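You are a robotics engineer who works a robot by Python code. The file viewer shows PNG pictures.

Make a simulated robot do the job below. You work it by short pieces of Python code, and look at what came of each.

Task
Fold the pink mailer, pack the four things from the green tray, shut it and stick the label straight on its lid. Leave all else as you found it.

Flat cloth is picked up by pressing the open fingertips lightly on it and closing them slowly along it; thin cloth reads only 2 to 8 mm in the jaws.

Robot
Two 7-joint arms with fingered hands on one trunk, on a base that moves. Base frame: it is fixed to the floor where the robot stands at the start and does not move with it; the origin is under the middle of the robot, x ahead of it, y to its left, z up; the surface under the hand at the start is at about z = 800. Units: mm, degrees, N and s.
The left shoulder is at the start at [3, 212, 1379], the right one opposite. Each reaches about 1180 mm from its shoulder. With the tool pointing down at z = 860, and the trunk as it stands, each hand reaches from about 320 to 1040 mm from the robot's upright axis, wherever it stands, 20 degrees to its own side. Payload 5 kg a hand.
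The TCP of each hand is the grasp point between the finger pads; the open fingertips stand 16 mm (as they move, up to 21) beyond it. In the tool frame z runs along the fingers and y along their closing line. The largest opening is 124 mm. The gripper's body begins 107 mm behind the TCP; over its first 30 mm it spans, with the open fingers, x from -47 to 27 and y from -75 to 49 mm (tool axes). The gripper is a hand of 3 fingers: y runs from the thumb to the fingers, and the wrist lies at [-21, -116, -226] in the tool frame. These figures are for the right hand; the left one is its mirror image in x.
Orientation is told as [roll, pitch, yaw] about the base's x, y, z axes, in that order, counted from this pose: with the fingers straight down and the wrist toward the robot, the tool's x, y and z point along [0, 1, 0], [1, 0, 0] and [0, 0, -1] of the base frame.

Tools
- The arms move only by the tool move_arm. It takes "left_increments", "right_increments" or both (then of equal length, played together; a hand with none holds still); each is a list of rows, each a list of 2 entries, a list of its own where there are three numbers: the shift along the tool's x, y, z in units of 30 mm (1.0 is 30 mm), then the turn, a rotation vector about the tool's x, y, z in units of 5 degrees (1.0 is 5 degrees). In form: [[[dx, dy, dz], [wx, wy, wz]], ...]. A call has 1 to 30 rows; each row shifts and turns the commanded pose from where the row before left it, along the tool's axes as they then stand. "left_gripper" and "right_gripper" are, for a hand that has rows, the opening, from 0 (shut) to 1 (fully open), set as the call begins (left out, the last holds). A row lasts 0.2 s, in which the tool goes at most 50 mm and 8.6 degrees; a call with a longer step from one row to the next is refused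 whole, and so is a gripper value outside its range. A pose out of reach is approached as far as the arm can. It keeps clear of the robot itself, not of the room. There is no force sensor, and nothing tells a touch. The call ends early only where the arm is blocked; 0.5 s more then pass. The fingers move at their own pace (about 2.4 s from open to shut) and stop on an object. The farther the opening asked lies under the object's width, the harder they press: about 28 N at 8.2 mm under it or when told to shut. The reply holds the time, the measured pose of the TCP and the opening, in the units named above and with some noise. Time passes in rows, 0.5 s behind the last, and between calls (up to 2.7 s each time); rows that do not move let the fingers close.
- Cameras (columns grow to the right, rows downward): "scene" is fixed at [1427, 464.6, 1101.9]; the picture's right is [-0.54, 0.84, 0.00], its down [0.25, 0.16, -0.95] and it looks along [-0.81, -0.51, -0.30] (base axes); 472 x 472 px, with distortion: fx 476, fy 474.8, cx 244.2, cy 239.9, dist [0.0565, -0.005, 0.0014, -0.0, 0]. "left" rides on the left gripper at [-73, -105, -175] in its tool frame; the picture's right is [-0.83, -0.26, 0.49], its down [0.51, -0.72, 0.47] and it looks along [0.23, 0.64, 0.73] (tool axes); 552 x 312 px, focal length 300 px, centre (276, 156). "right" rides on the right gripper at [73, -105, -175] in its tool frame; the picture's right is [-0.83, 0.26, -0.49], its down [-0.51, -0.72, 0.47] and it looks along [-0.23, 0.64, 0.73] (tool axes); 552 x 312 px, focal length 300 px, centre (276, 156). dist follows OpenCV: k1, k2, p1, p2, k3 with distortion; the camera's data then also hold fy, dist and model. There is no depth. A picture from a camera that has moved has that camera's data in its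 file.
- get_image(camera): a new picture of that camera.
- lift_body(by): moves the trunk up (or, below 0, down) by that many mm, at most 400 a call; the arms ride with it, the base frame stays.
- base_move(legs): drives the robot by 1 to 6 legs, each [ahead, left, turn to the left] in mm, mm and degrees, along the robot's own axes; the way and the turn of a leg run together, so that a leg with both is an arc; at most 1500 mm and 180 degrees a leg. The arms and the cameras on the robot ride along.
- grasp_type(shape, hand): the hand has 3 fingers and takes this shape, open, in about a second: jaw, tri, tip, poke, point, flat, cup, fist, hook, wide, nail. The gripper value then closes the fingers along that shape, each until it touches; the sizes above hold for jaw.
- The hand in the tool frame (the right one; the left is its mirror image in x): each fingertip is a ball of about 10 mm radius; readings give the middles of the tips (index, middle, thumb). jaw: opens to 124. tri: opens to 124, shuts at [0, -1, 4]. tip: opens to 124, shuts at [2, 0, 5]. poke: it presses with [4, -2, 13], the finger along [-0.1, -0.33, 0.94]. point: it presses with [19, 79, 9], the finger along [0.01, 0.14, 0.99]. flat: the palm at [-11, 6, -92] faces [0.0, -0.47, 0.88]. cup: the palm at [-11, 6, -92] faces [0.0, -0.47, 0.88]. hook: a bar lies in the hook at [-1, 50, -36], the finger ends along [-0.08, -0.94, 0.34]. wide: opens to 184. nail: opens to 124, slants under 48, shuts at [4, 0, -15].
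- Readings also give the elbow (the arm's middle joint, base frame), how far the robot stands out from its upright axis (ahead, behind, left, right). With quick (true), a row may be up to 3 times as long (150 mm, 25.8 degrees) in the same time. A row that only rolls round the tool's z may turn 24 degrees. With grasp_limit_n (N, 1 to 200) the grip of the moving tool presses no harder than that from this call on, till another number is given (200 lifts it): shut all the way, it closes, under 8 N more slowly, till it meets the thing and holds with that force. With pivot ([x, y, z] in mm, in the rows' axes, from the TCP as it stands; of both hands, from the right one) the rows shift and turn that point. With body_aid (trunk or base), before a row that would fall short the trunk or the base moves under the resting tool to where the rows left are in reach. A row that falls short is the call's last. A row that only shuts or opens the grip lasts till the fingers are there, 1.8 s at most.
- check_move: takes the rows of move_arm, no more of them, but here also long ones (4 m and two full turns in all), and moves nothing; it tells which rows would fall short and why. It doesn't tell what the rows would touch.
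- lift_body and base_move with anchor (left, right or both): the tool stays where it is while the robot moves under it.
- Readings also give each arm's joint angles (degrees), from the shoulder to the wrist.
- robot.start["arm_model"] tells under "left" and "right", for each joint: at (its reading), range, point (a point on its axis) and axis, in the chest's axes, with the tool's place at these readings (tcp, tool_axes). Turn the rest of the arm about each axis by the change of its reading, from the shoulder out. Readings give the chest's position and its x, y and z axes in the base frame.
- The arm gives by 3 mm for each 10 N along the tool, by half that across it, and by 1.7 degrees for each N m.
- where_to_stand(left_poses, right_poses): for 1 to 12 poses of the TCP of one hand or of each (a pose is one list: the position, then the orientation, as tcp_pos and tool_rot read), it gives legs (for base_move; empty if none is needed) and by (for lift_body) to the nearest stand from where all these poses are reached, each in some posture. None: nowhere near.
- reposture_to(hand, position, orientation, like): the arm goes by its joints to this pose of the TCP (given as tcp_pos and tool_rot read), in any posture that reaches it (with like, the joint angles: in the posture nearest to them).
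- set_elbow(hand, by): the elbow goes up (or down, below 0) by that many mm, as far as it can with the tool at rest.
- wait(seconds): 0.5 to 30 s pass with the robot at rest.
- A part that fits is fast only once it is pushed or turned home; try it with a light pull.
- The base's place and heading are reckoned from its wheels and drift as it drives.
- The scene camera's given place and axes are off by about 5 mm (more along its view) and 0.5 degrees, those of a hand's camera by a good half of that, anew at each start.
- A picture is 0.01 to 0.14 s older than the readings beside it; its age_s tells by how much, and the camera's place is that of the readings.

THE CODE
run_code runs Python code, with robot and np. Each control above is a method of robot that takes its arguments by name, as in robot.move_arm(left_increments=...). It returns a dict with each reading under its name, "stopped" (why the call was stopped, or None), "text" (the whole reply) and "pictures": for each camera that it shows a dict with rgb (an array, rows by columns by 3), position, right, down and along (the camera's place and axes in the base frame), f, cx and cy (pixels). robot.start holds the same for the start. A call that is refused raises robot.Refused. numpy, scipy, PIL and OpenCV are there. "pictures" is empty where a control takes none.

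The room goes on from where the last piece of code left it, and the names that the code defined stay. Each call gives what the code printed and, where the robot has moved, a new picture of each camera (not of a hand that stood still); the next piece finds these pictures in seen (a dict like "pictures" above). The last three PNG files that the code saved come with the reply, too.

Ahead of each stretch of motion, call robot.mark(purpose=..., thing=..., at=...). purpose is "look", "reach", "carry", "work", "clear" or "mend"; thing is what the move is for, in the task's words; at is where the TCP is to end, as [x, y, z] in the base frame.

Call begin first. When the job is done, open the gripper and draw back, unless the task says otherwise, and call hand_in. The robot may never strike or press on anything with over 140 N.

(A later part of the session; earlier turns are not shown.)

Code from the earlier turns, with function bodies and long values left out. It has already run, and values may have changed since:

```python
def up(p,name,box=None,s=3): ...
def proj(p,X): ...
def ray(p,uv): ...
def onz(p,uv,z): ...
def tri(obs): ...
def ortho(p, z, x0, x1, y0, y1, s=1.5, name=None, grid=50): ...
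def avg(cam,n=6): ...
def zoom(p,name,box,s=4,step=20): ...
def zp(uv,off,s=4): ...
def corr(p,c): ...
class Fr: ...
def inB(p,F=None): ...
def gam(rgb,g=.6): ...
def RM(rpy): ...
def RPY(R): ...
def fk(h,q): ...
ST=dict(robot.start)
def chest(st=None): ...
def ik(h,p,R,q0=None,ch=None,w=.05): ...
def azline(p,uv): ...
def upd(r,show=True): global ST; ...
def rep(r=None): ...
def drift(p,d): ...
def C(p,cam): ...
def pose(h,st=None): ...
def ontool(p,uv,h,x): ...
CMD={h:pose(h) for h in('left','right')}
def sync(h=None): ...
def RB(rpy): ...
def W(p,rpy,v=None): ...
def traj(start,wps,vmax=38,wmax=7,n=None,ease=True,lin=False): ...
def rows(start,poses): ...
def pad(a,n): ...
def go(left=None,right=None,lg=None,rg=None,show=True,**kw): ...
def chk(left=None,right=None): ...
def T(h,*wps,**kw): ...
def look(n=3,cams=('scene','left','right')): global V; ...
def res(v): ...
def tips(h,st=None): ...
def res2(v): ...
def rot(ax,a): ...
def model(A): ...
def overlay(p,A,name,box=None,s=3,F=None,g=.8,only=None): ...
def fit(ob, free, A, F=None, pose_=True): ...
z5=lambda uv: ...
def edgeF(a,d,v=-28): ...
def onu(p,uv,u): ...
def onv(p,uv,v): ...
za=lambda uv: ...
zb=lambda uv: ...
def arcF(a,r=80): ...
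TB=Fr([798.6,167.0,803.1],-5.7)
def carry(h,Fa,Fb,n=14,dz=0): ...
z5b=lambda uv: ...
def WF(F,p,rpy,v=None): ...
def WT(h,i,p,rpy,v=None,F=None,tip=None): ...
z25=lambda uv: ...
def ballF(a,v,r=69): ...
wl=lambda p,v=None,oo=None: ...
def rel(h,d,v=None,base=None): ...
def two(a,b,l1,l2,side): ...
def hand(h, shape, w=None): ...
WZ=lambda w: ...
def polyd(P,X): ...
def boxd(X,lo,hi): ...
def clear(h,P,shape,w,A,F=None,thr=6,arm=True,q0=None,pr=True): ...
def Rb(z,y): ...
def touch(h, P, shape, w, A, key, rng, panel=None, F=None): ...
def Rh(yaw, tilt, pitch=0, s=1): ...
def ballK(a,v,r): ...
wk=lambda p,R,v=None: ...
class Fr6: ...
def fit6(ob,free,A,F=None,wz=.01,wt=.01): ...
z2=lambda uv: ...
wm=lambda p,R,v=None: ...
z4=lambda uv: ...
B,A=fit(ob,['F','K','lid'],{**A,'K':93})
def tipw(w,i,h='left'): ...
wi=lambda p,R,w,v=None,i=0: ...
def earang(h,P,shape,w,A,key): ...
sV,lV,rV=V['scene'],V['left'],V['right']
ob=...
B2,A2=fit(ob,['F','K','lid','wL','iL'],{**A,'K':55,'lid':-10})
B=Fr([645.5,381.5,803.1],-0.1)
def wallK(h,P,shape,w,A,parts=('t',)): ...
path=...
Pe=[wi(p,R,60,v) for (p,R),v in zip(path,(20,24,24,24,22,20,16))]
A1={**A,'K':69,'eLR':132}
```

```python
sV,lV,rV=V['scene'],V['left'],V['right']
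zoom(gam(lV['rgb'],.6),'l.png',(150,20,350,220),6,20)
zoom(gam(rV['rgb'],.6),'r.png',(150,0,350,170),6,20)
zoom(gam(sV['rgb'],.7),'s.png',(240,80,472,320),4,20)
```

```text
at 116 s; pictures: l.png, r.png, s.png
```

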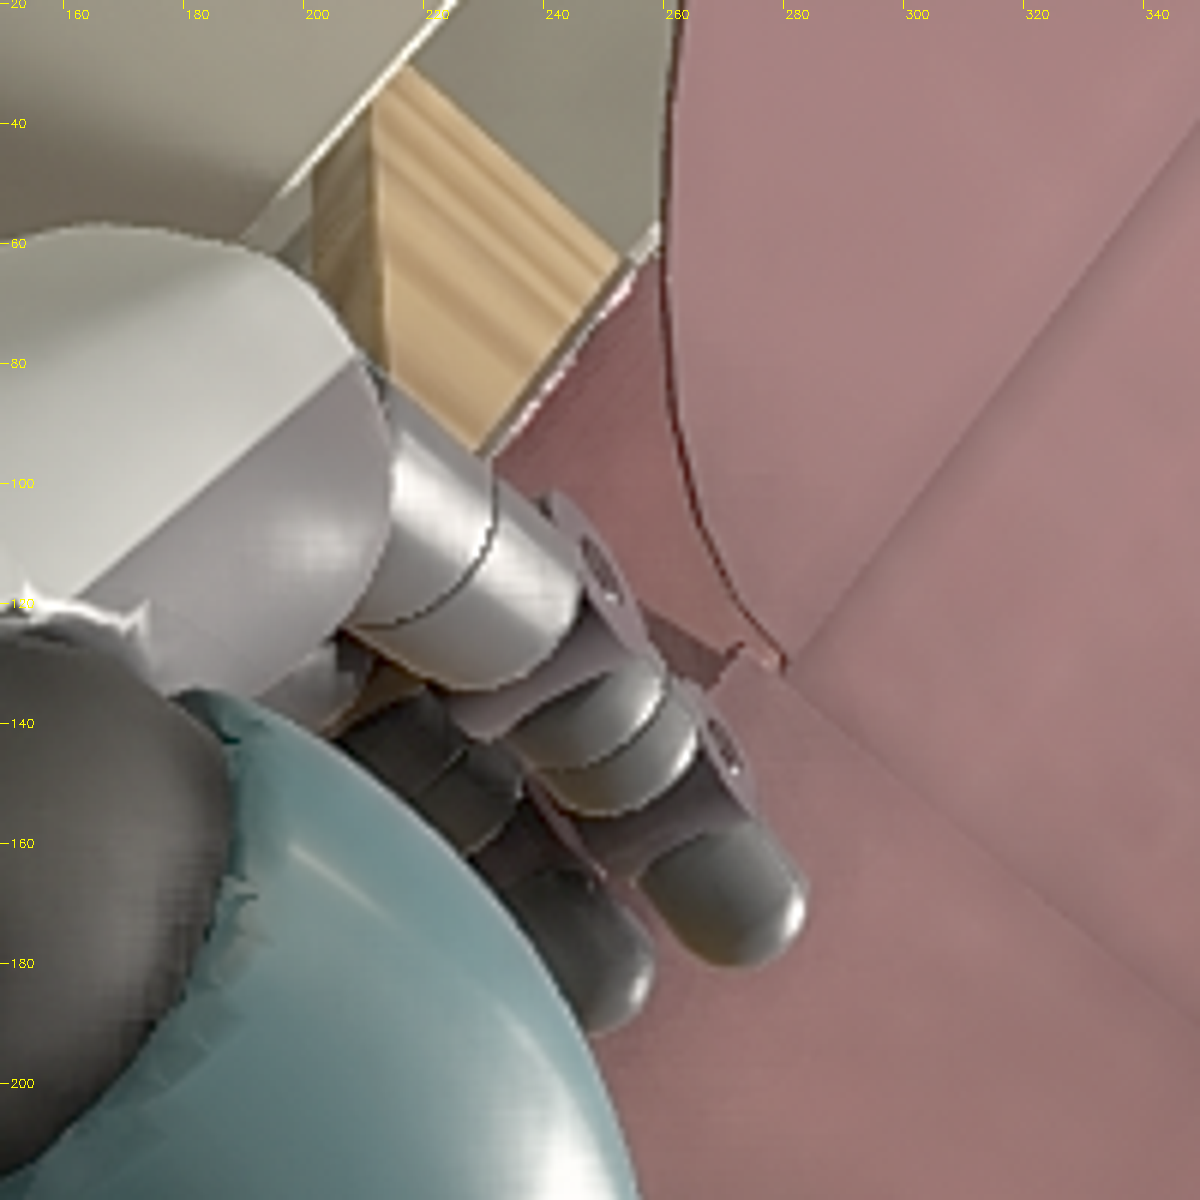

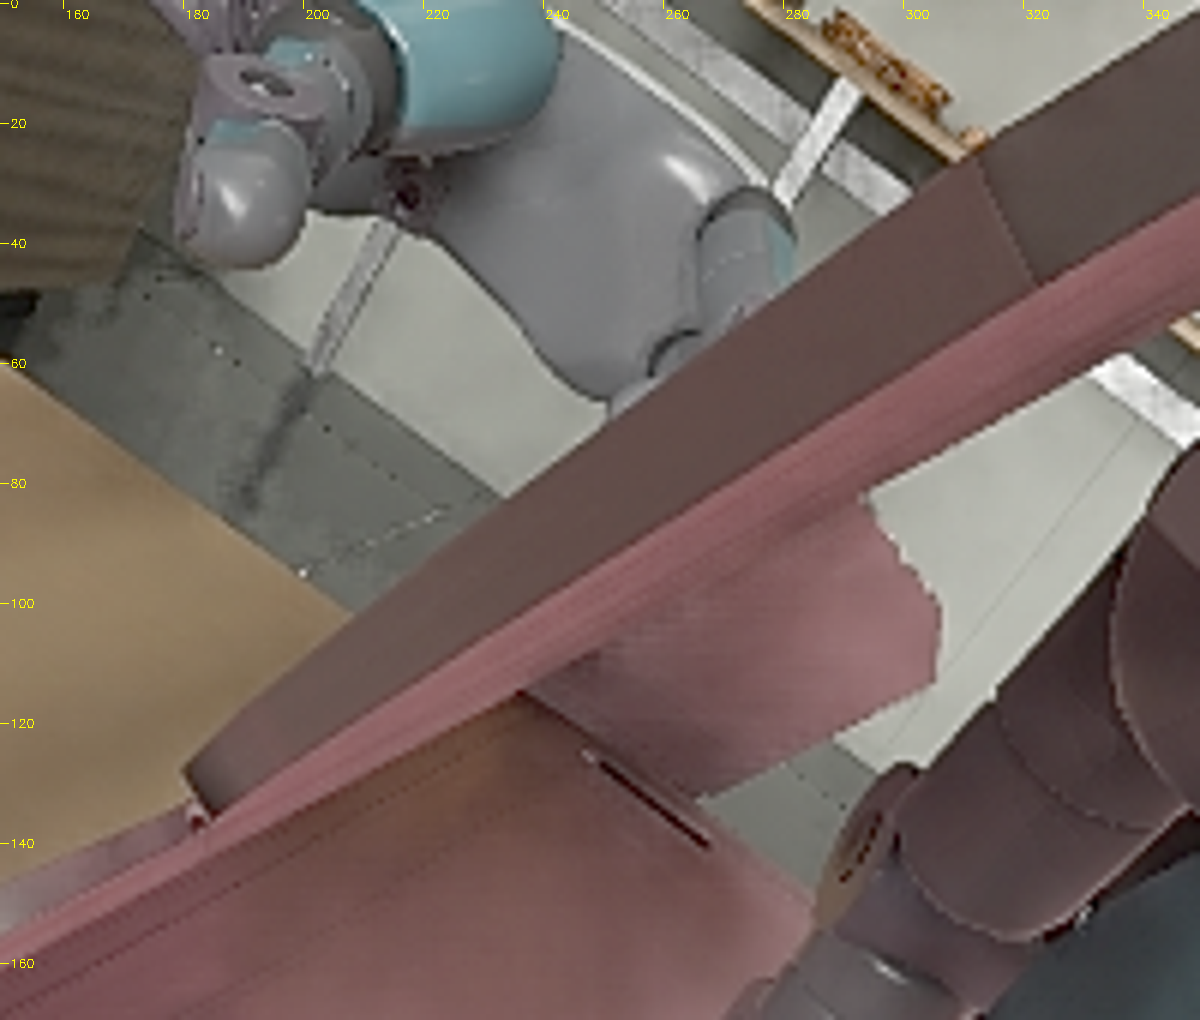

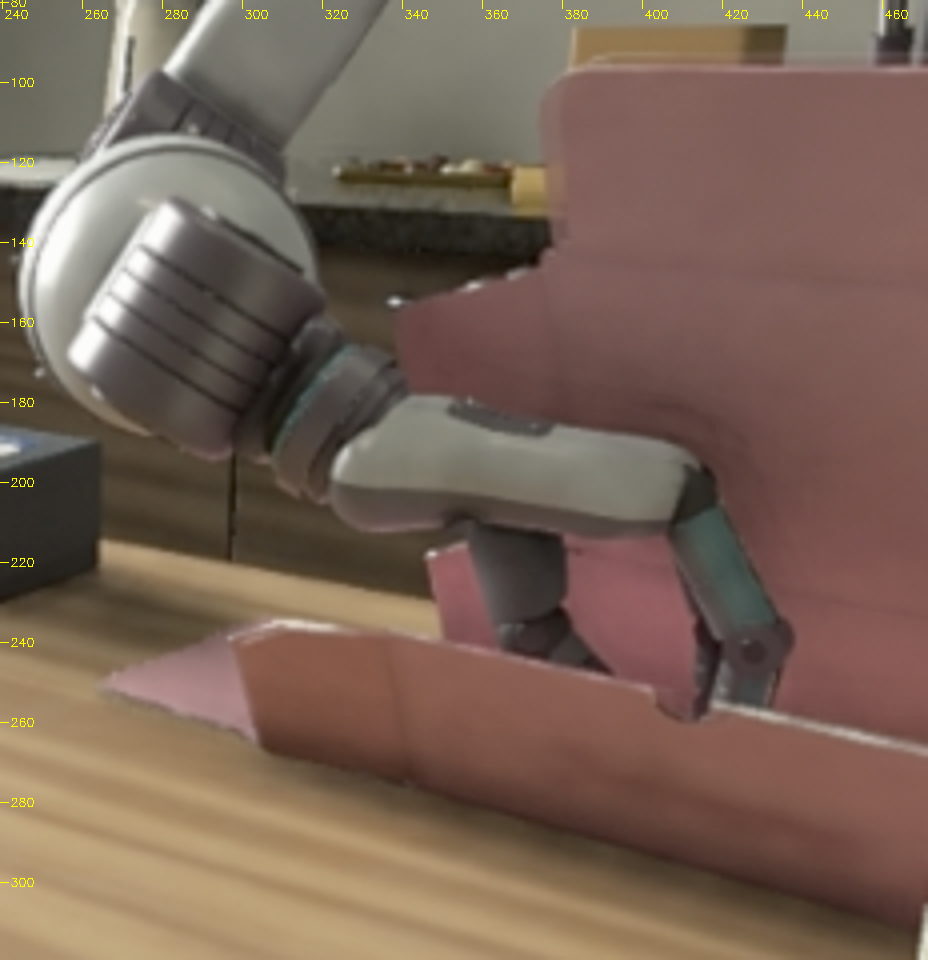

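```python
z6r=lambda uv:zp(uv,(150,0),6); z6l=lambda uv:zp(uv,(150,20),6); z4b=lambda uv:zp(uv,(240,80),4)
ob=[(rV,'base',(-55.5,-111.8),z25((255,565))),(rV,'base',(-24.5,-111.8),z25((378,658))),(rV,'base',(-55.5,111.8),z6r((588,752))),(rV,'base',(-24.5,111.8),z6r((707,846))),(rV,'base',(-78,116),z6r((520,692))),
(rV,'K',(-161,-112),z6r((198,822))),(lV,'K',(-161,110),z6l((782,665))),(lV,'K',(-161,-112),z25((1000,575))),(lV,'K',(-78,-114.5),z25((905,712))),(lV,'lid',(-314,-108),z25((1168,330))),
(sV,'F',(148,0),z4b((688,718))),(sV,'F',(159.5,-114.5),z4b((385,633))),(sV,'F',(78,-114.5),z4b((412,783))),(sV,'lid',(-314,-108),z4b((540,265))),(lV,'iL',(70.5,287.5),z25((135,150)))]
Bg=Fr(B.w([20,-35,0]),B.yaw-12)
B6,A6=fit6(ob,['F','K','lid','oL'],{**A,'K':120,'oL':-20},F=Bg)
print(B.l(B6.c),B6.yaw-B.yaw,B6.l(tips('left')),B6.l(tips('right')),TB.l(B6.c))
A6['eLR']=60
overlay(rV,A6,'r.png',s=2.5,F=B6); overlay(lV,A6,'l.png',s=2.5,g=.6,F=B6); overlay(sV,A6,'s.png',box=(240,80,472,320),s=4,F=B6)
```

```text
fit6 shift [ 7.6  2.2 -0.8] rot [ 0.9 -1.   3.5] {'F': 64.6, 'K': 117.0, 'lid': 0.5, 'oL': -22.0} res [-0.4  1.7 -0.9  0.6 -0.2 -0.2  0.9 -0.4 -2.7 -2.1  2.5 -1.9 -0.6  0.1 -2.   1.6 -2.1  1.6 -0.3 -0.4 -0.4  0.7  1.2  0.1  3.2  1.5 -1.  -1.7  3.1  0.1]
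[ 27.8 -34.4  -0.8] -8.485202448928687 [[ -79.   114.1   61.8]
 [ -85.8  118.4   40.8]
 [-158.3   98.5   53.9]] [[ 11.1 -28.6  24.3]
 [ 35.7 -21.7  24. ]
 [ 30.9 -48.1  14.1]] [-142.6  166.7   -0.8]
at 116 s; pictures: r.png, l.png, s.png
```

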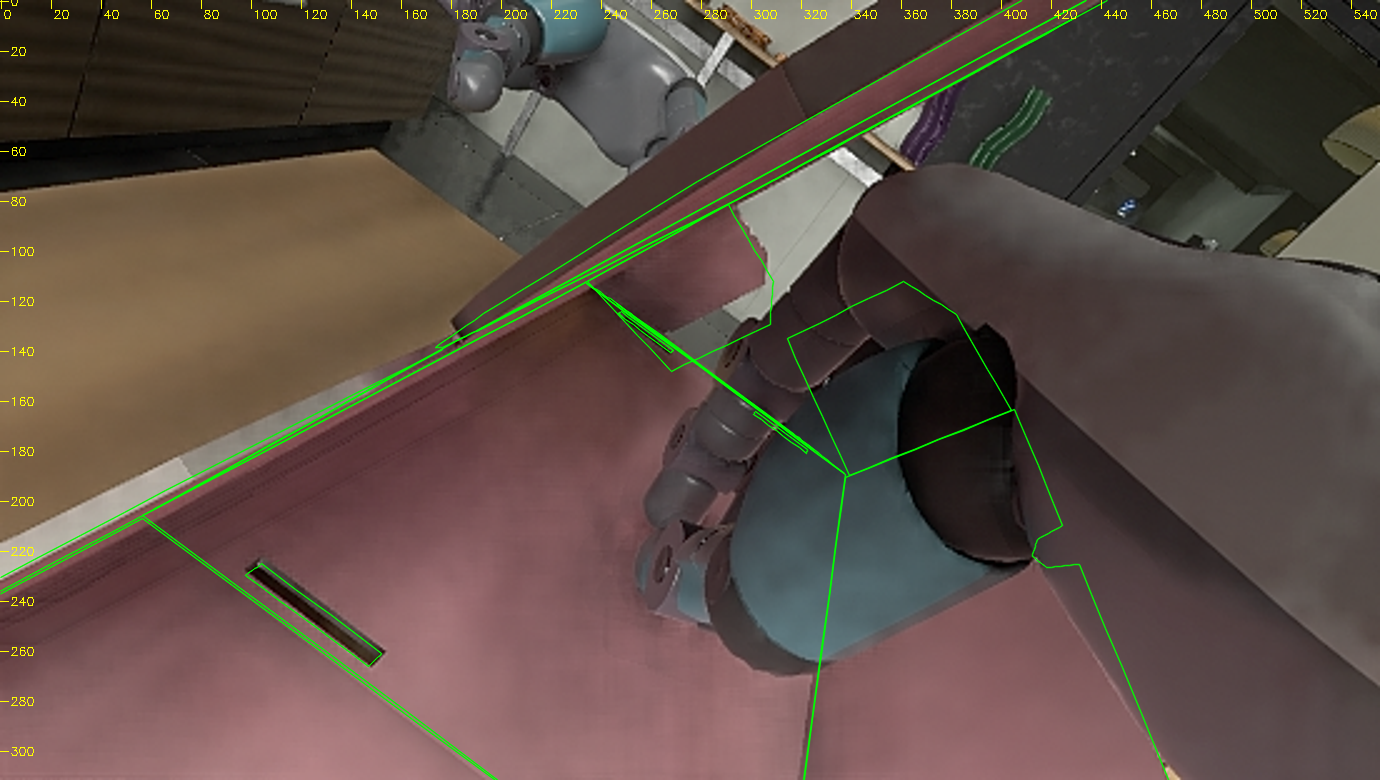

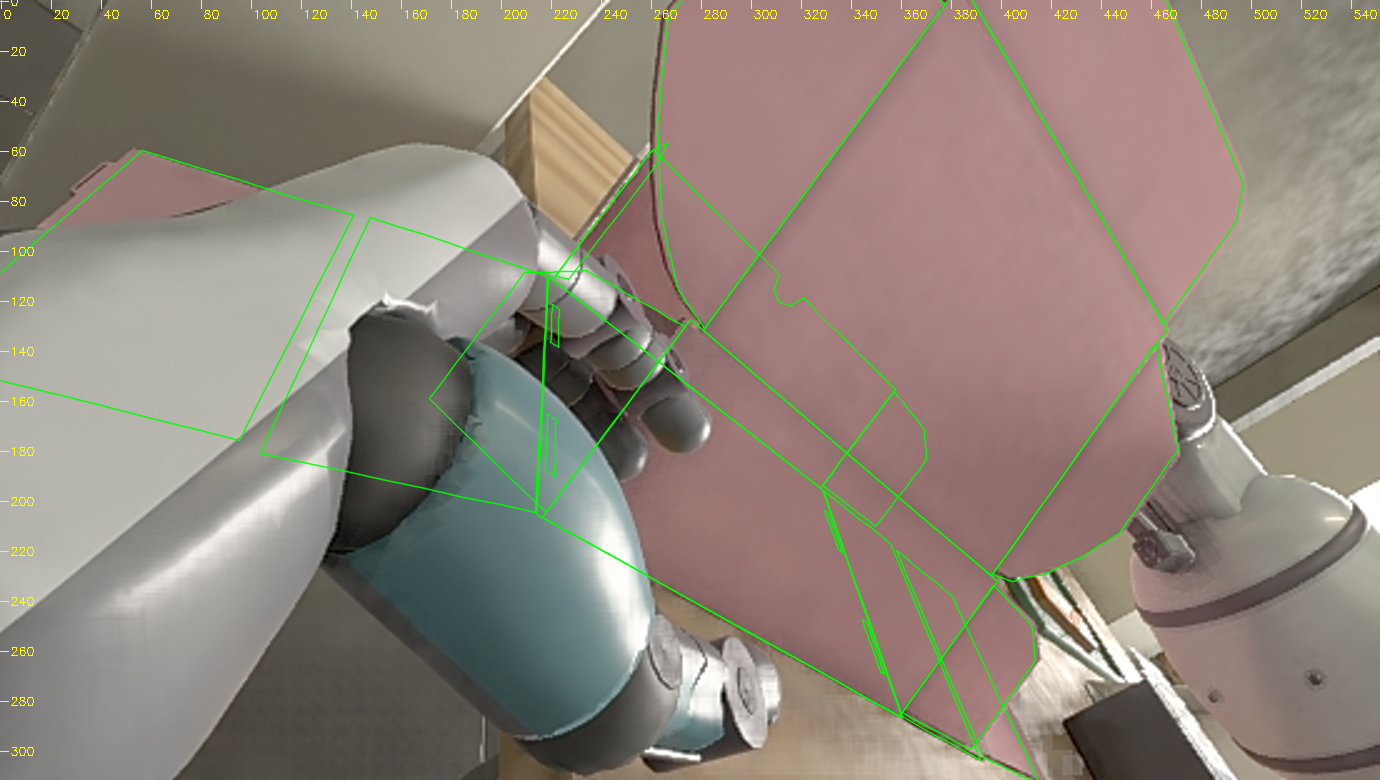

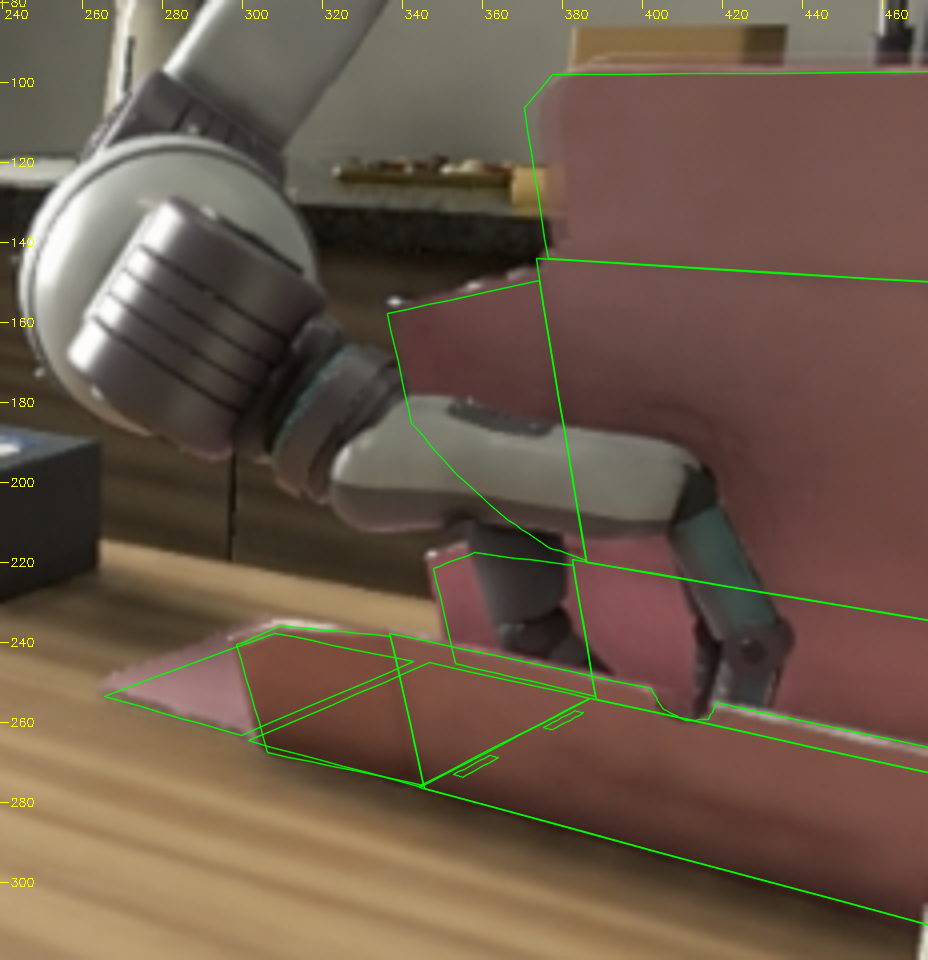

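```python
B=Fr(np.r_[B6.c[:2],803.1],B6.yaw); A.update(F=65,K=117,lid=0,eLR=45,oL=-22); rep(); print(B.l(tips('left')))
def earpt(e,K,rho=20,r=56,s=1,front=False,off=11.5):
    e=np.radians(e); K=np.radians(K); v=114.5+r*np.cos(e)+off*np.sin(e); n=r*np.sin(e)-off*np.cos(e)
    u=-78-rho*np.cos(K)+n*np.sin(K); return np.array([-u if front else u,s*v,rho*np.sin(K)+n*np.cos(K)])
back=[((-98,140,36),Rh(20,10,-5)),((-96,166,24),Rh(24,10,-14))]
path=[(earpt(e,72),Rh(y,10,pt)) for e,y,pt in((25,24,-16),(45,22,-18),(65,18,-18),(85,14,-16),(105,10,-12),(122,6,-8))]
for p,R in back+path:
    P=wi(p,R,60,i=1); AA={**A,'K':72,'oL':0}; t=touch('left',P,'wide',60,AA,'eLR',range(180,-1,-2)); print(np.round(p),t,B.l(P[0]+P[1]@tipw(60,0)).round(),B.l(P[0]+P[1]@tipw(60,2)).round(),end=' ')
    t=[a for a in range(0,180,2) if touch('left',P,'wide',60,AA,'eLR',[a])]
    print(t[:1],t[-1:],end=' ')
    clear('left',P,'wide',60,{**AA,'eLR':t[-1]+2 if t else 0},thr=8)
```

```text
t 115.3 stopped None
left B [-120.4  110.2   53.3] rpy [-79.6  -1.4  13.7] w 58.1 elb [-702.5  331.   208.6] err [-7.3 12.9  4.9]
right B [ 22.5 -37.9  23. ] rpy [ -1.3 -23.7 104.8] w 4.3 elb [-250.6 -503.7  194. ] err [ 2.1 -4.5 12.5]
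[[ -80.1  113.1   61.3]
 [ -86.6  117.7   40.3]
 [-159.3   97.6   51.6]]
[-98 140  36] (0, 'm2') [-99. 136.  59.] [-176.  112.   45.] [0] [24] eLR:i2 2,i3 0    q [-17, 32, -2, 102, 135, -34, -29] e 0.0 elbTB [-871, 486, 190]
[-96 166  24] (0, 'i2') [-100.  162.   47.] [-172.  133.   22.] [0] [8] eLR:i2 2,i3 4,m2 6,m3 8    q [-16, 23, 4, 94, 139, -44, -42] e 0.0 elbTB [-867, 424, 156]
[-72. 170.  23.] (2, 'm3') [-77. 166.  45.] [-147.  137.   18.] [2] [28] eLR:i2 7,i3 2,m3 6    q [-12, 23, 4, 91, 140, -45, -44] e 0.0 elbTB [-841, 420, 146]
[-54. 162.  29.] (20, 'm2') [-60. 158.  51.] [-131.  131.   21.] [20] [48] eLR:i3 2,m3 6    q [-9, 23, 2, 89, 140, -47, -45] e 0.0 elbTB [-819, 422, 142]
[-41. 149.  33.] (34, 'm2') [-47. 145.  55.] [-119.  123.   25.] [34] [68] eLR:i3 1,m3 6    q [-7, 25, 0, 88, 139, -48, -44] e 0.0 elbTB [-799, 438, 144]
[-32. 131.  36.] (46, 'm2') [-38. 127.  58.] [-112.  111.   30.] [46] [88] eLR:i3 1,m3 5    q [-5, 27, -4, 89, 137, -47, -40] e 0.0 elbTB [-785, 458, 151]
[-30. 111.  37.] (54, 'm2') [-34. 107.  59.] [-112.   97.   36.] [54] [106] K:t3 8 | eLR:i3 0,m3 3    q [-3, 31, -8, 90, 135, -45, -34] e 0.0 elbTB [-775, 483, 163]
[-33.  95.  36.] (30, 'm1') [-36.  91.  58.] [-116.   86.   40.] [18] [122] eLR:i3 1,m3 2    q [-2, 34, -12, 92, 133, -44, -29] e 0.0 elbTB [-764, 506, 176]
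at 116 s; pictures: none, as the robot has not moved
```

```python
Pb=[wi(p,R,60,v,i=1) for (p,R),v in zip(back,(20,16))]
robot.mark(purpose='mend',thing='left rear ear of the pink mailer',at=Pb[-1][0].tolist())
go(T('left',*Pb))
look(4)
A1={**A,'K':60,'eLR':15,'oL':-5}
overlay(V['right'],A1,'r.png',s=2.5); overlay(V['left'],A1,'l.png',s=2.5,g=.6); overlay(V['scene'],A1,'s.png',box=(240,80,472,320),s=4)
print(B.l(tips('left')),ST['left_joint angles'])
```

```text
t 118.1 stopped None
left B [-137.2  149.8   30.9] rpy [-85.8 -12.6  24.6] w 61.2 elb [-733.8  216.6  157.3] err [-1.7 -0.7  0.9]
right B [ 19.7 -37.1  20.8] rpy [  0.1 -25.  104.3] w 3.5 elb [-253.6 -500.1  196.1] err [-0.8 -3.7 10.3]
[[-101.1  159.8   47.2]
 [ -97.   164.3   23.7]
 [-172.1  130.5   21.7]] [-16.3, 23.1, 4.8, 94.7, 138.9, -44.0, -41.7]
at 118 s; pictures: scene, left, r.png, l.png, s.png
```

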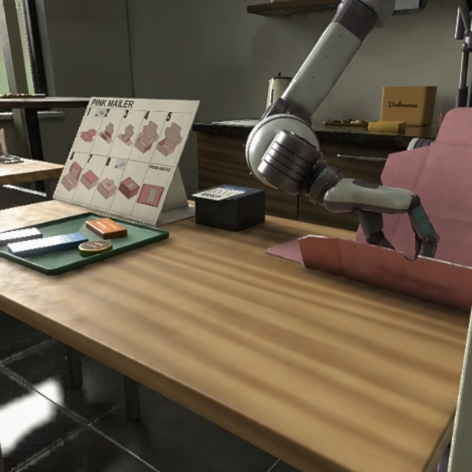

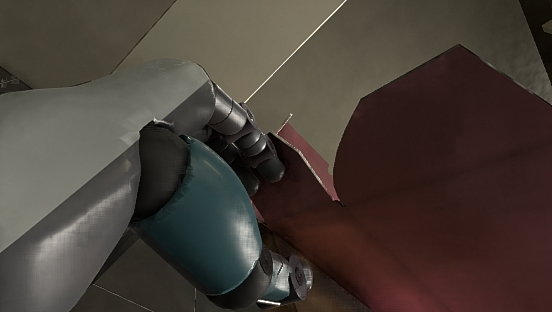

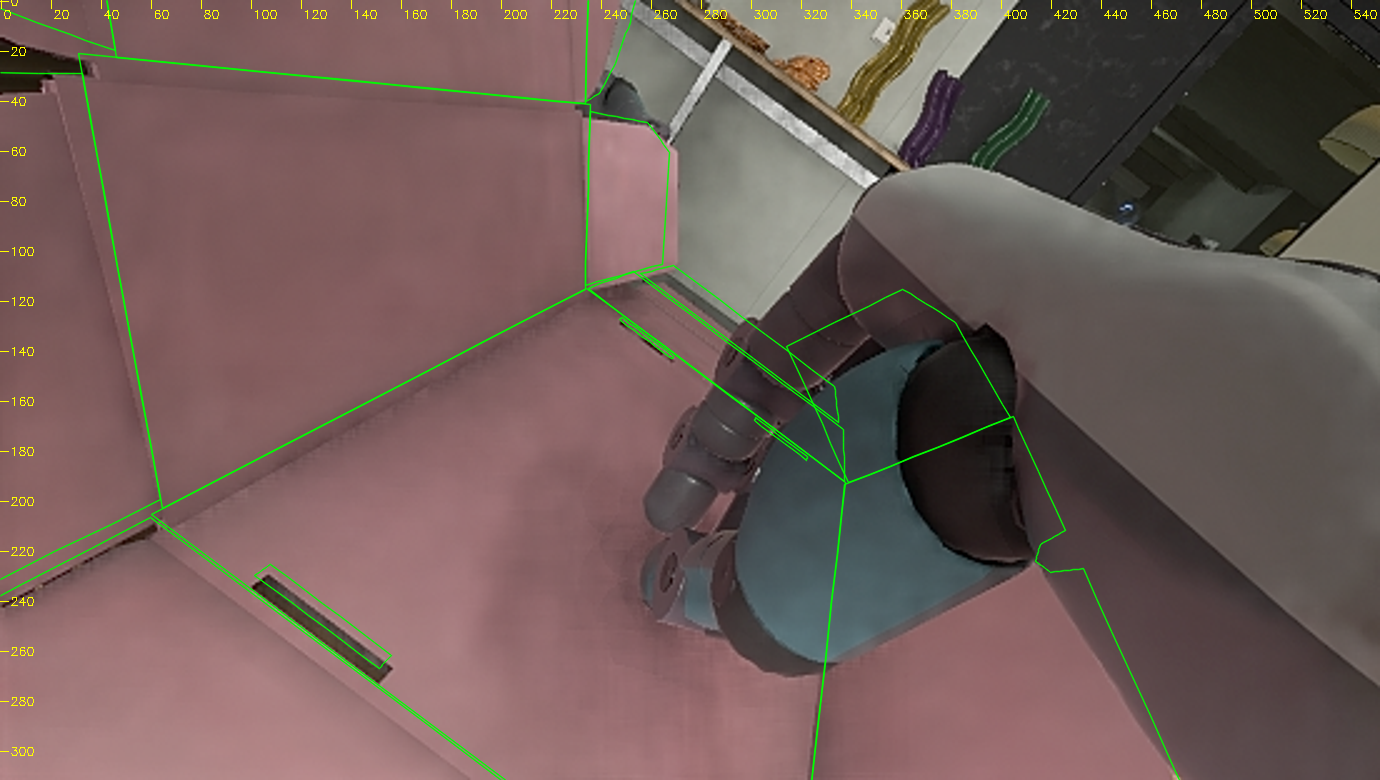

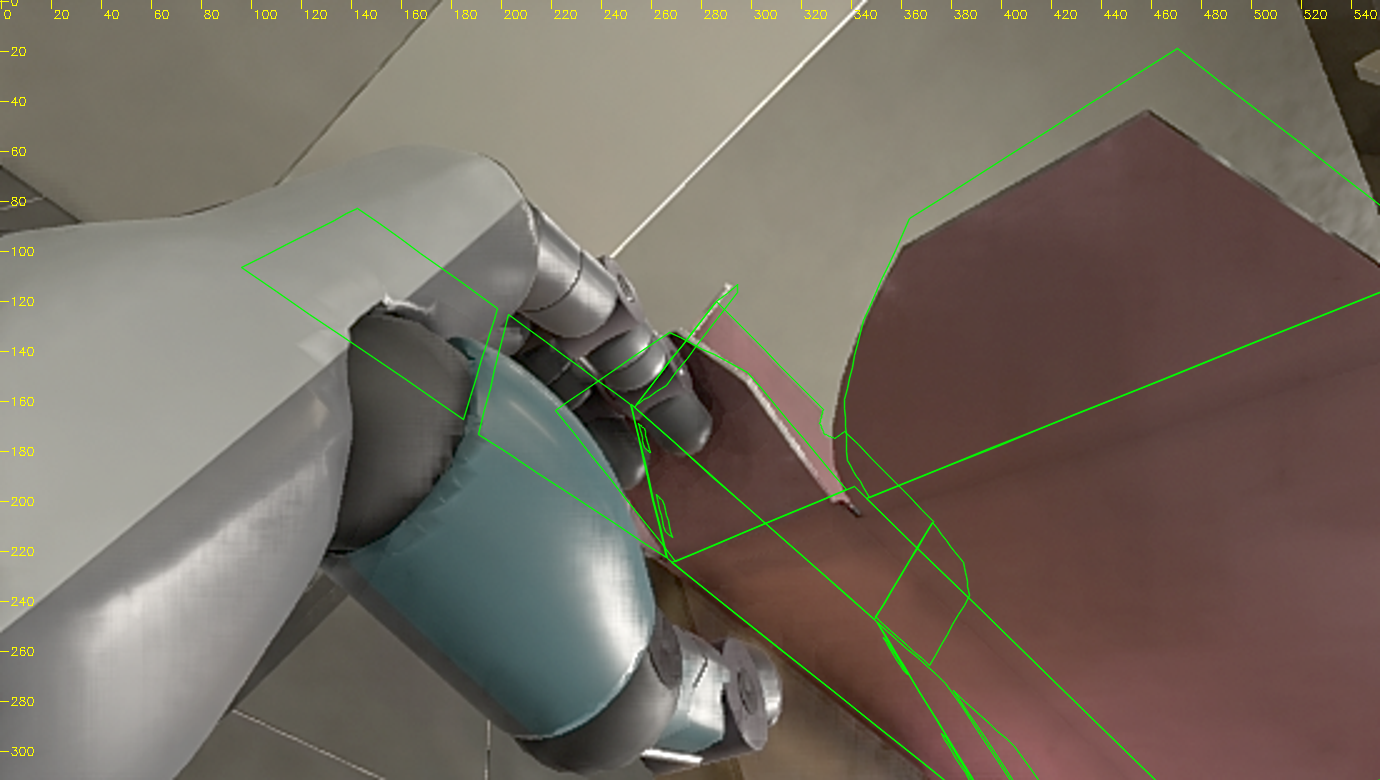

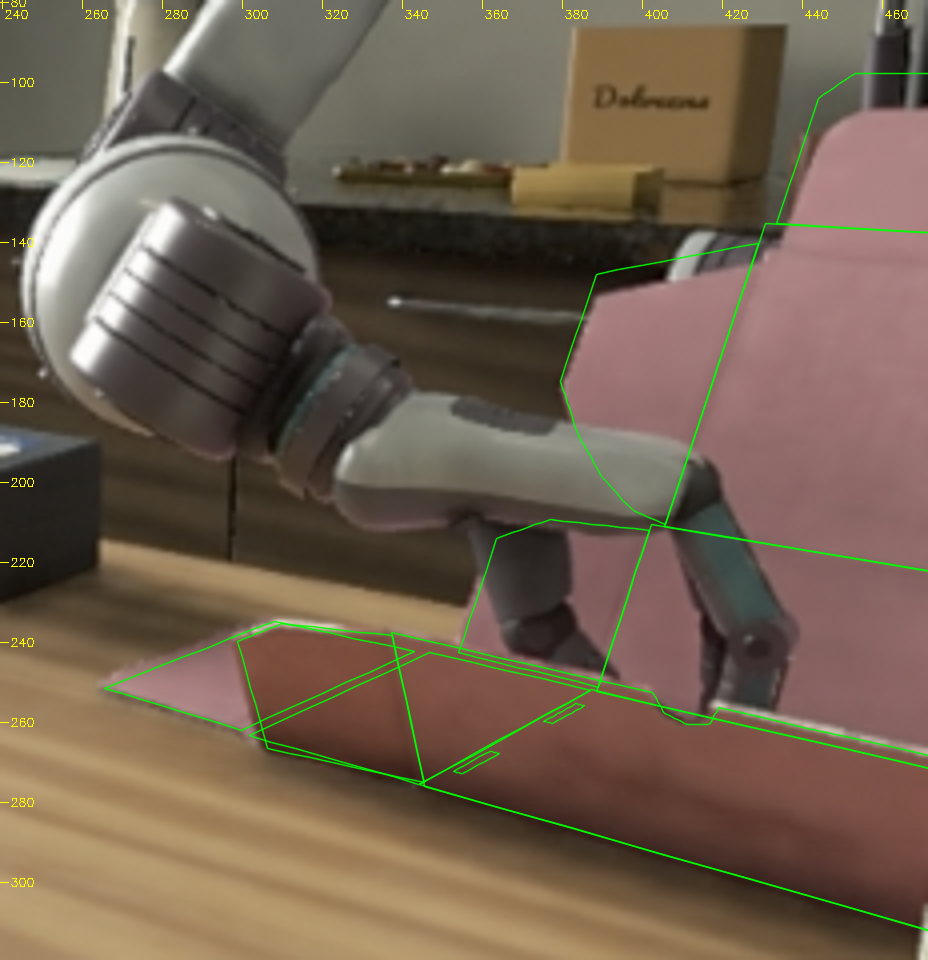

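```python
B=Fr(B.w([0,-1.5,0]),B.yaw); A.update(K=56,eLR=18,oL=-8)
path=[(earpt(e,68,rho=19,r=57),Rh(y,10,pt)) for e,y,pt in((25,24,-18),(48,22,-20),(70,18,-20))]
Pe=[wi(p,R,60,16,i=1) for p,R in path]
robot.mark(purpose='work',thing='left rear ear of the pink mailer',at=Pe[-1][0].tolist())
go(T('left',*Pe))
look(4)
A1={**A,'K':68,'eLR':72}
overlay(V['right'],A1,'r.png',s=2.5); overlay(V['left'],A1,'l.png',s=2.5,g=.6)
print(B.l(tips('left')),ST['left_joint angles'])
```

```text
t 119.8 stopped None
left B [-84.1 131.4  37.4] rpy [-86.7 -18.8  19.4] w 60.8 elb [-666.6  222.1  134.9] err [-3.8 -1.8 -0.2]
right B [ 18.8 -34.6  20. ] rpy [  0.2 -25.1 104.3] w 3.6 elb [-253.  -498.4  192.1] err [-1.6 -2.6  9.5]
[[ -49.   138.    58.7]
 [ -42.2  142.1   34.9]
 [-119.5  115.7   24. ]] [-6.9, 22.5, 1.4, 87.9, 138.3, -50.4, -45.1]
at 120 s; pictures: scene, left, r.png, l.png
```

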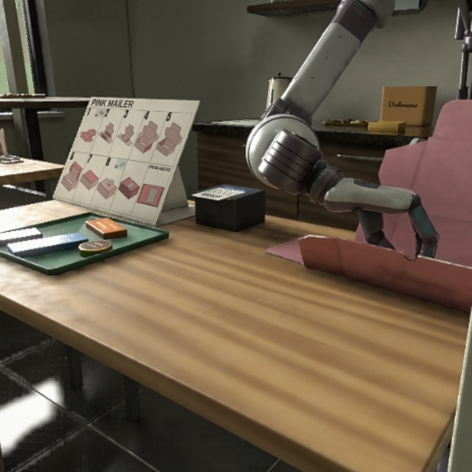

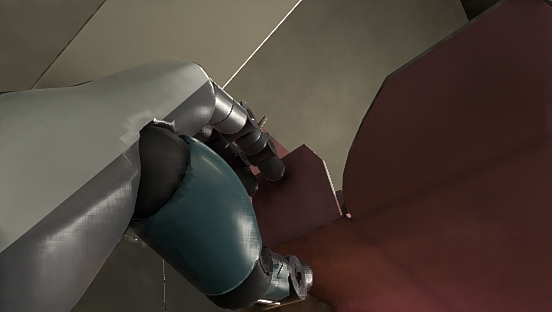

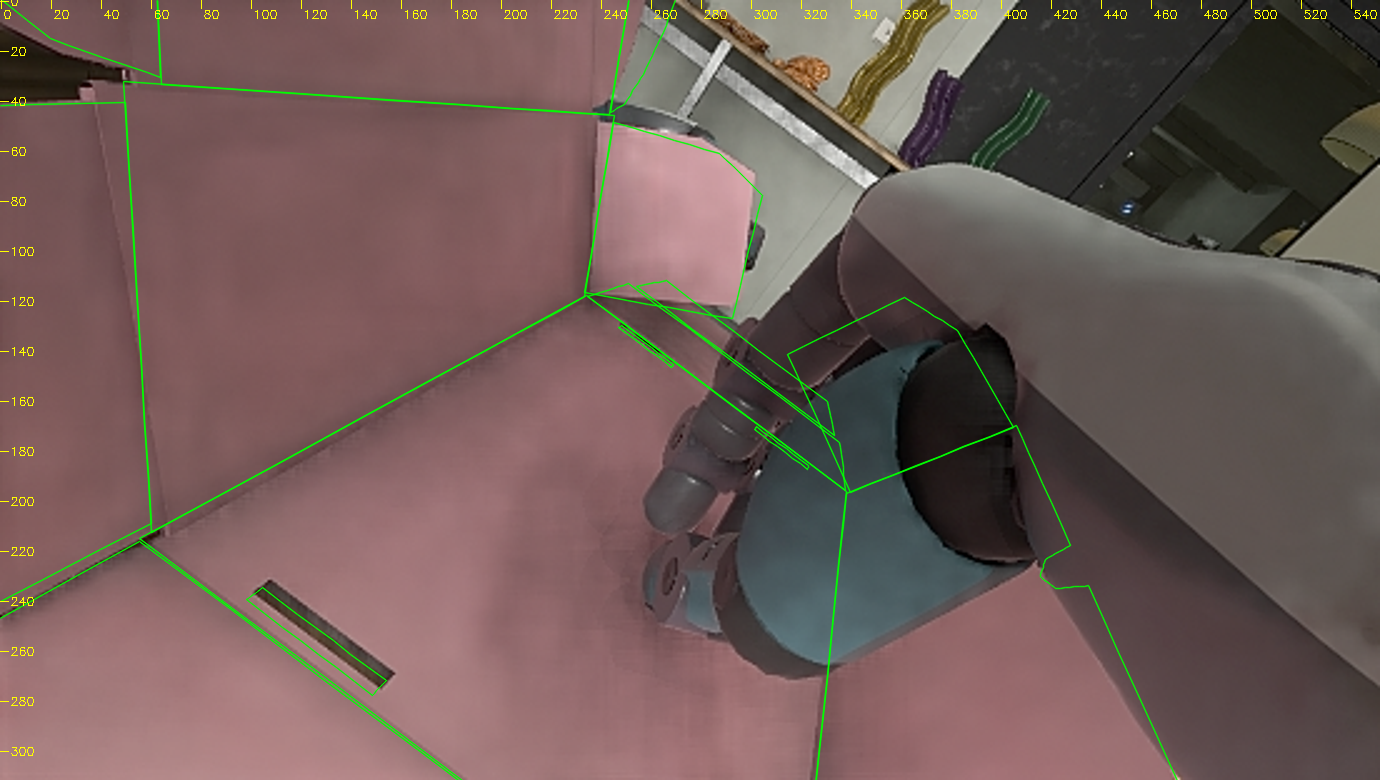

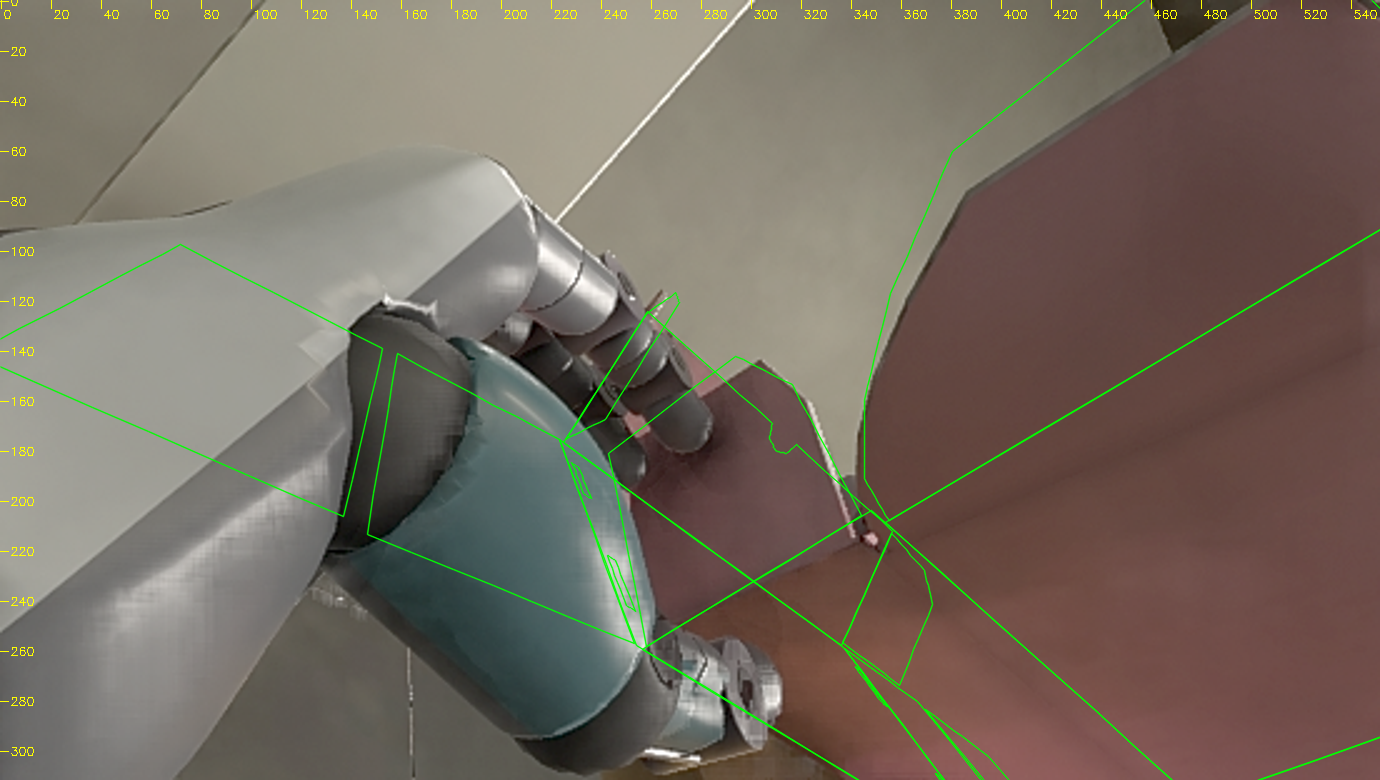

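```python
path=[((-35,126,40),Rh(14,10,-18)),((-34,106,41),Rh(10,10,-14)),((-33,91,39),Rh(6,10,-9)),((-29,79,35),Rh(2,10,-3))]
Pe=[wi(p,R,60,16,i=1) for p,R in path]
robot.mark(purpose='work',thing='left rear ear of the pink mailer',at=Pe[-1][0].tolist())
go(T('left',*Pe))
look(4)
A1={**A,'K':69,'eLR':132}
overlay(V['right'],A1,'r.png',s=2.5); overlay(V['left'],A1,'l.png',s=2.5,g=.6)
print(B.l(tips('left')),ST['left_joint angles'])
```

```text
t 121.4 stopped None
left B [-72.2  77.6  47.3] rpy [-80.3  -2.6   1.7] w 60.6 elb [-616.5  329.1  187.3] err [-2.4 -0.8 -1. ]
right B [ 19.1 -34.6  20.4] rpy [  0.2 -25.  104.2] w 3.4 elb [-253.7 -497.8  191.4] err [-1.3 -2.7  9.9]
[[ -32.1   72.3   57.2]
 [ -31.6   76.3   33.8]
 [-113.9   73.5   44.8]] [0.9, 37.2, -15.9, 92.7, 129.2, -44.0, -20.5]
at 122 s; pictures: scene, left, r.png, l.png
```

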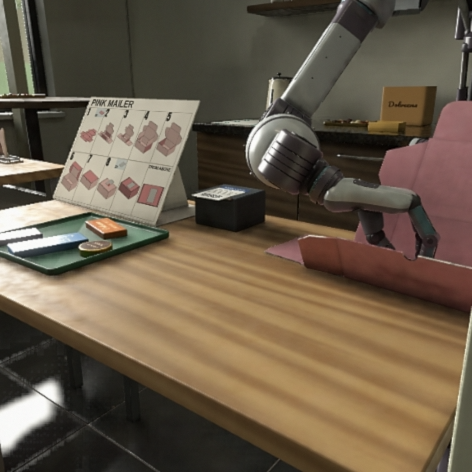

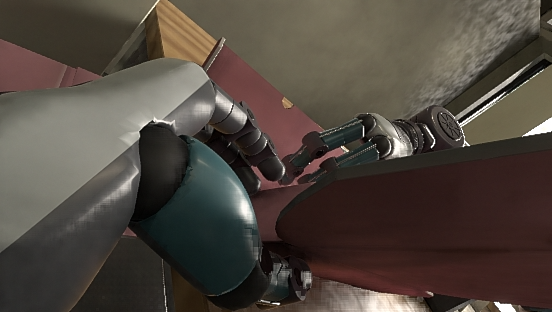

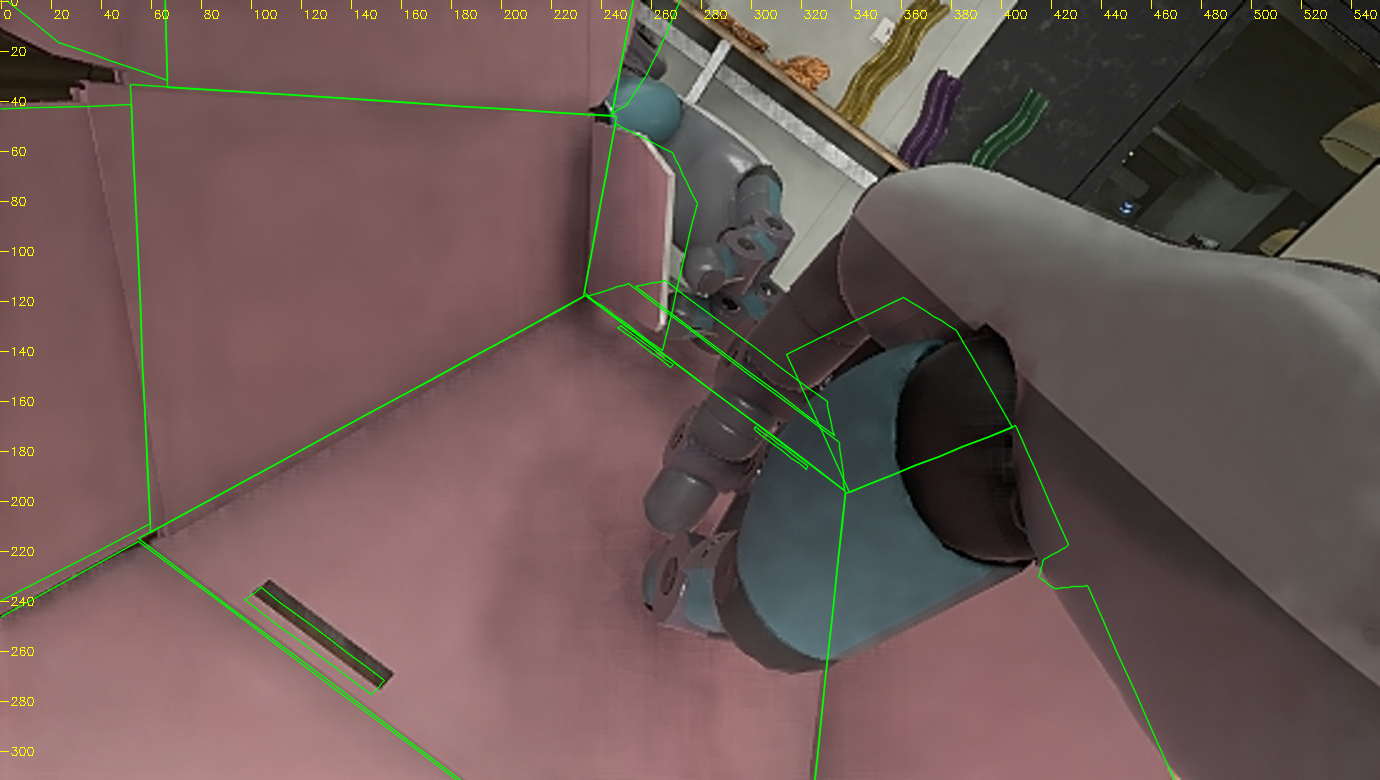

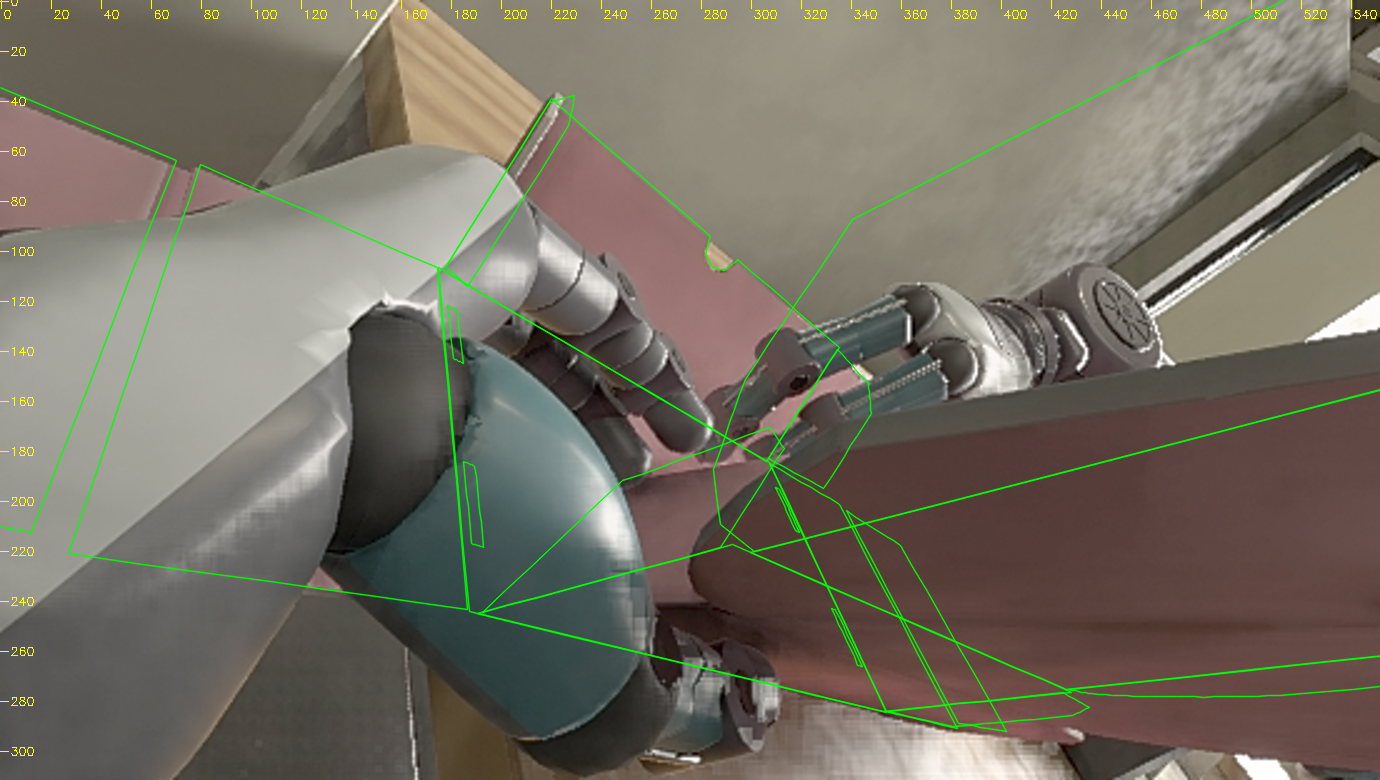

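```python
robot.mark(purpose='work',thing='left rear ear of the pink mailer',at=CMD['left'][0].tolist())
go(T('left',rel('left',(0,-1,-1)),n=3),lg=20/184)
look(3,('right','left'))
A1={**A,'K':88,'eLR':160}
overlay(V['right'],A1,'r.png',s=2.5); overlay(V['left'],A1,'l.png',s=2.5,g=.6)
print(B.l(tips('left')))
AA={**A,'F':90,'K':90,'eLR':86,'eLF':75}
for tilt in (10,20):
  for vt in (100,92,84,76):
    P=wi((-92,vt,32),Rh(0,tilt,0),161,i=2); print(tilt,vt,B.l(P[0]+P[1]@tipw(161,0)).round(),B.l(P[0]+P[1]@tipw(161,1)).round(),end=' '); clear('left',P,'wide',161,AA,thr=8)
```

```text
t 122.6 stopped None
left B [-72.1  74.7  46.6] rpy [-80.2  -2.7   1.7] w 39.6 elb [-618.9  330.7  188.4] err [-2.4 -2.8 -0.7]
right B [ 18.6 -34.2  19.7] rpy [  0.1 -25.2 104.2] w 5.9 elb [-254.8 -501.9  192.7] err [-1.8 -2.3  9.2]
[[-56.4  72.3  55.4]
 [-40.6  74.7  32.3]
 [-90.3  74.   48.3]]
10 100 [90. 96. 39.] [ 90. 100.  16.] F:i2 1,i3 1,m2 3,m3 1 | K:t2 -5,t3 -5 | eLF:i2 1,i3 3,m2 3,m3 5 | eLR:t2 -5,t3 -4 | table:m3 8    q [12, 35, -21, 81, 127, -48, -17] e 0.0 elbTB [-664, 511, 179]
10 92 [90. 88. 39.] [90. 92. 16.] F:i2 0,i3 1,m2 0,m3 1 | K:t2 -11,t3 -10 | eLF:i2 1,i3 3,m2 0,m3 2 | eLR:t2 -11,t3 -10 | table:m3 8    q [12, 34, -21, 82, 127, -47, -17] e 0.0 elbTB [-665, 509, 178]
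10 84 [90. 80. 39.] [90. 84. 16.] F:i2 -2,i3 1,m2 -1,m3 1 | K:t2 -11,t3 -10 | eLF:i2 -2,i3 6,m2 -1,m3 4 | eLR:t2 -7,t3 -5 | table:m3 8    q [12, 34, -22, 82, 126, -47, -17] e 0.0 elbTB [-665, 507, 176]
10 76 [90. 72. 39.] [90. 76. 16.] F:i1 3,i2 -3,i3 1,m1 6,m2 -2,m3 1 | K:t2 -11,t3 -10 | eLF:i1 3,i2 -3,m1 6,m2 -2 | eLR:t2 -5,t3 3 | oL:palm 8 | table:m3 8    q [12, 34, -22, 83, 126, -46, -16] e 0.0 elbTB [-666, 505, 175]
20 100 [90. 95. 38.] [ 90. 103.  16.] F:i2 0,i3 1,m2 4,m3 1 | K:t2 -6,t3 -5 | eLF:i2 0,i3 2,m2 4,m3 5 | eLR:t2 -6,t3 -4    q [13, 39, -25, 87, 119, -41, -12] e 0.0 elbTB [-665, 541, 201]
20 92 [90. 87. 38.] [90. 95. 16.] F:i2 -1,i3 1,m2 0,m3 1 | K:t2 -11,t3 -10 | eLF:i2 -1,i3 3,m2 0,m3 2 | eLR:t2 -11,t3 -10    q [13, 39, -25, 87, 118, -41, -12] e 0.0 elbTB [-665, 539, 199]
20 84 [90. 79. 38.] [90. 87. 16.] F:i1 6,i2 -2,i3 1,m2 -1,m3 1 | K:t2 -11,t3 -10 | eLF:i1 6,i2 -1,m2 -1,m3 3 | eLR:t2 -7,t3 -4    q [13, 39, -26, 88, 117, -40, -11] e 0.0 elbTB [-665, 538, 198]
20 76 [90. 71. 38.] [90. 79. 16.] F:i1 -1,i2 -3,i3 1,m1 7,m2 -2,m3 1 | K:t1 7,t2 -11,t3 -10 | eLF:i1 -1,i2 -3,m1 7,m2 -2,m3 8 | eLR:t1 7,t2 -4,t3 4    q [13, 39, -26, 88, 117, -39, -11] e 0.0 elbTB [-664, 536, 197]
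at 123 s; pictures: scene, left, r.png, l.png
```

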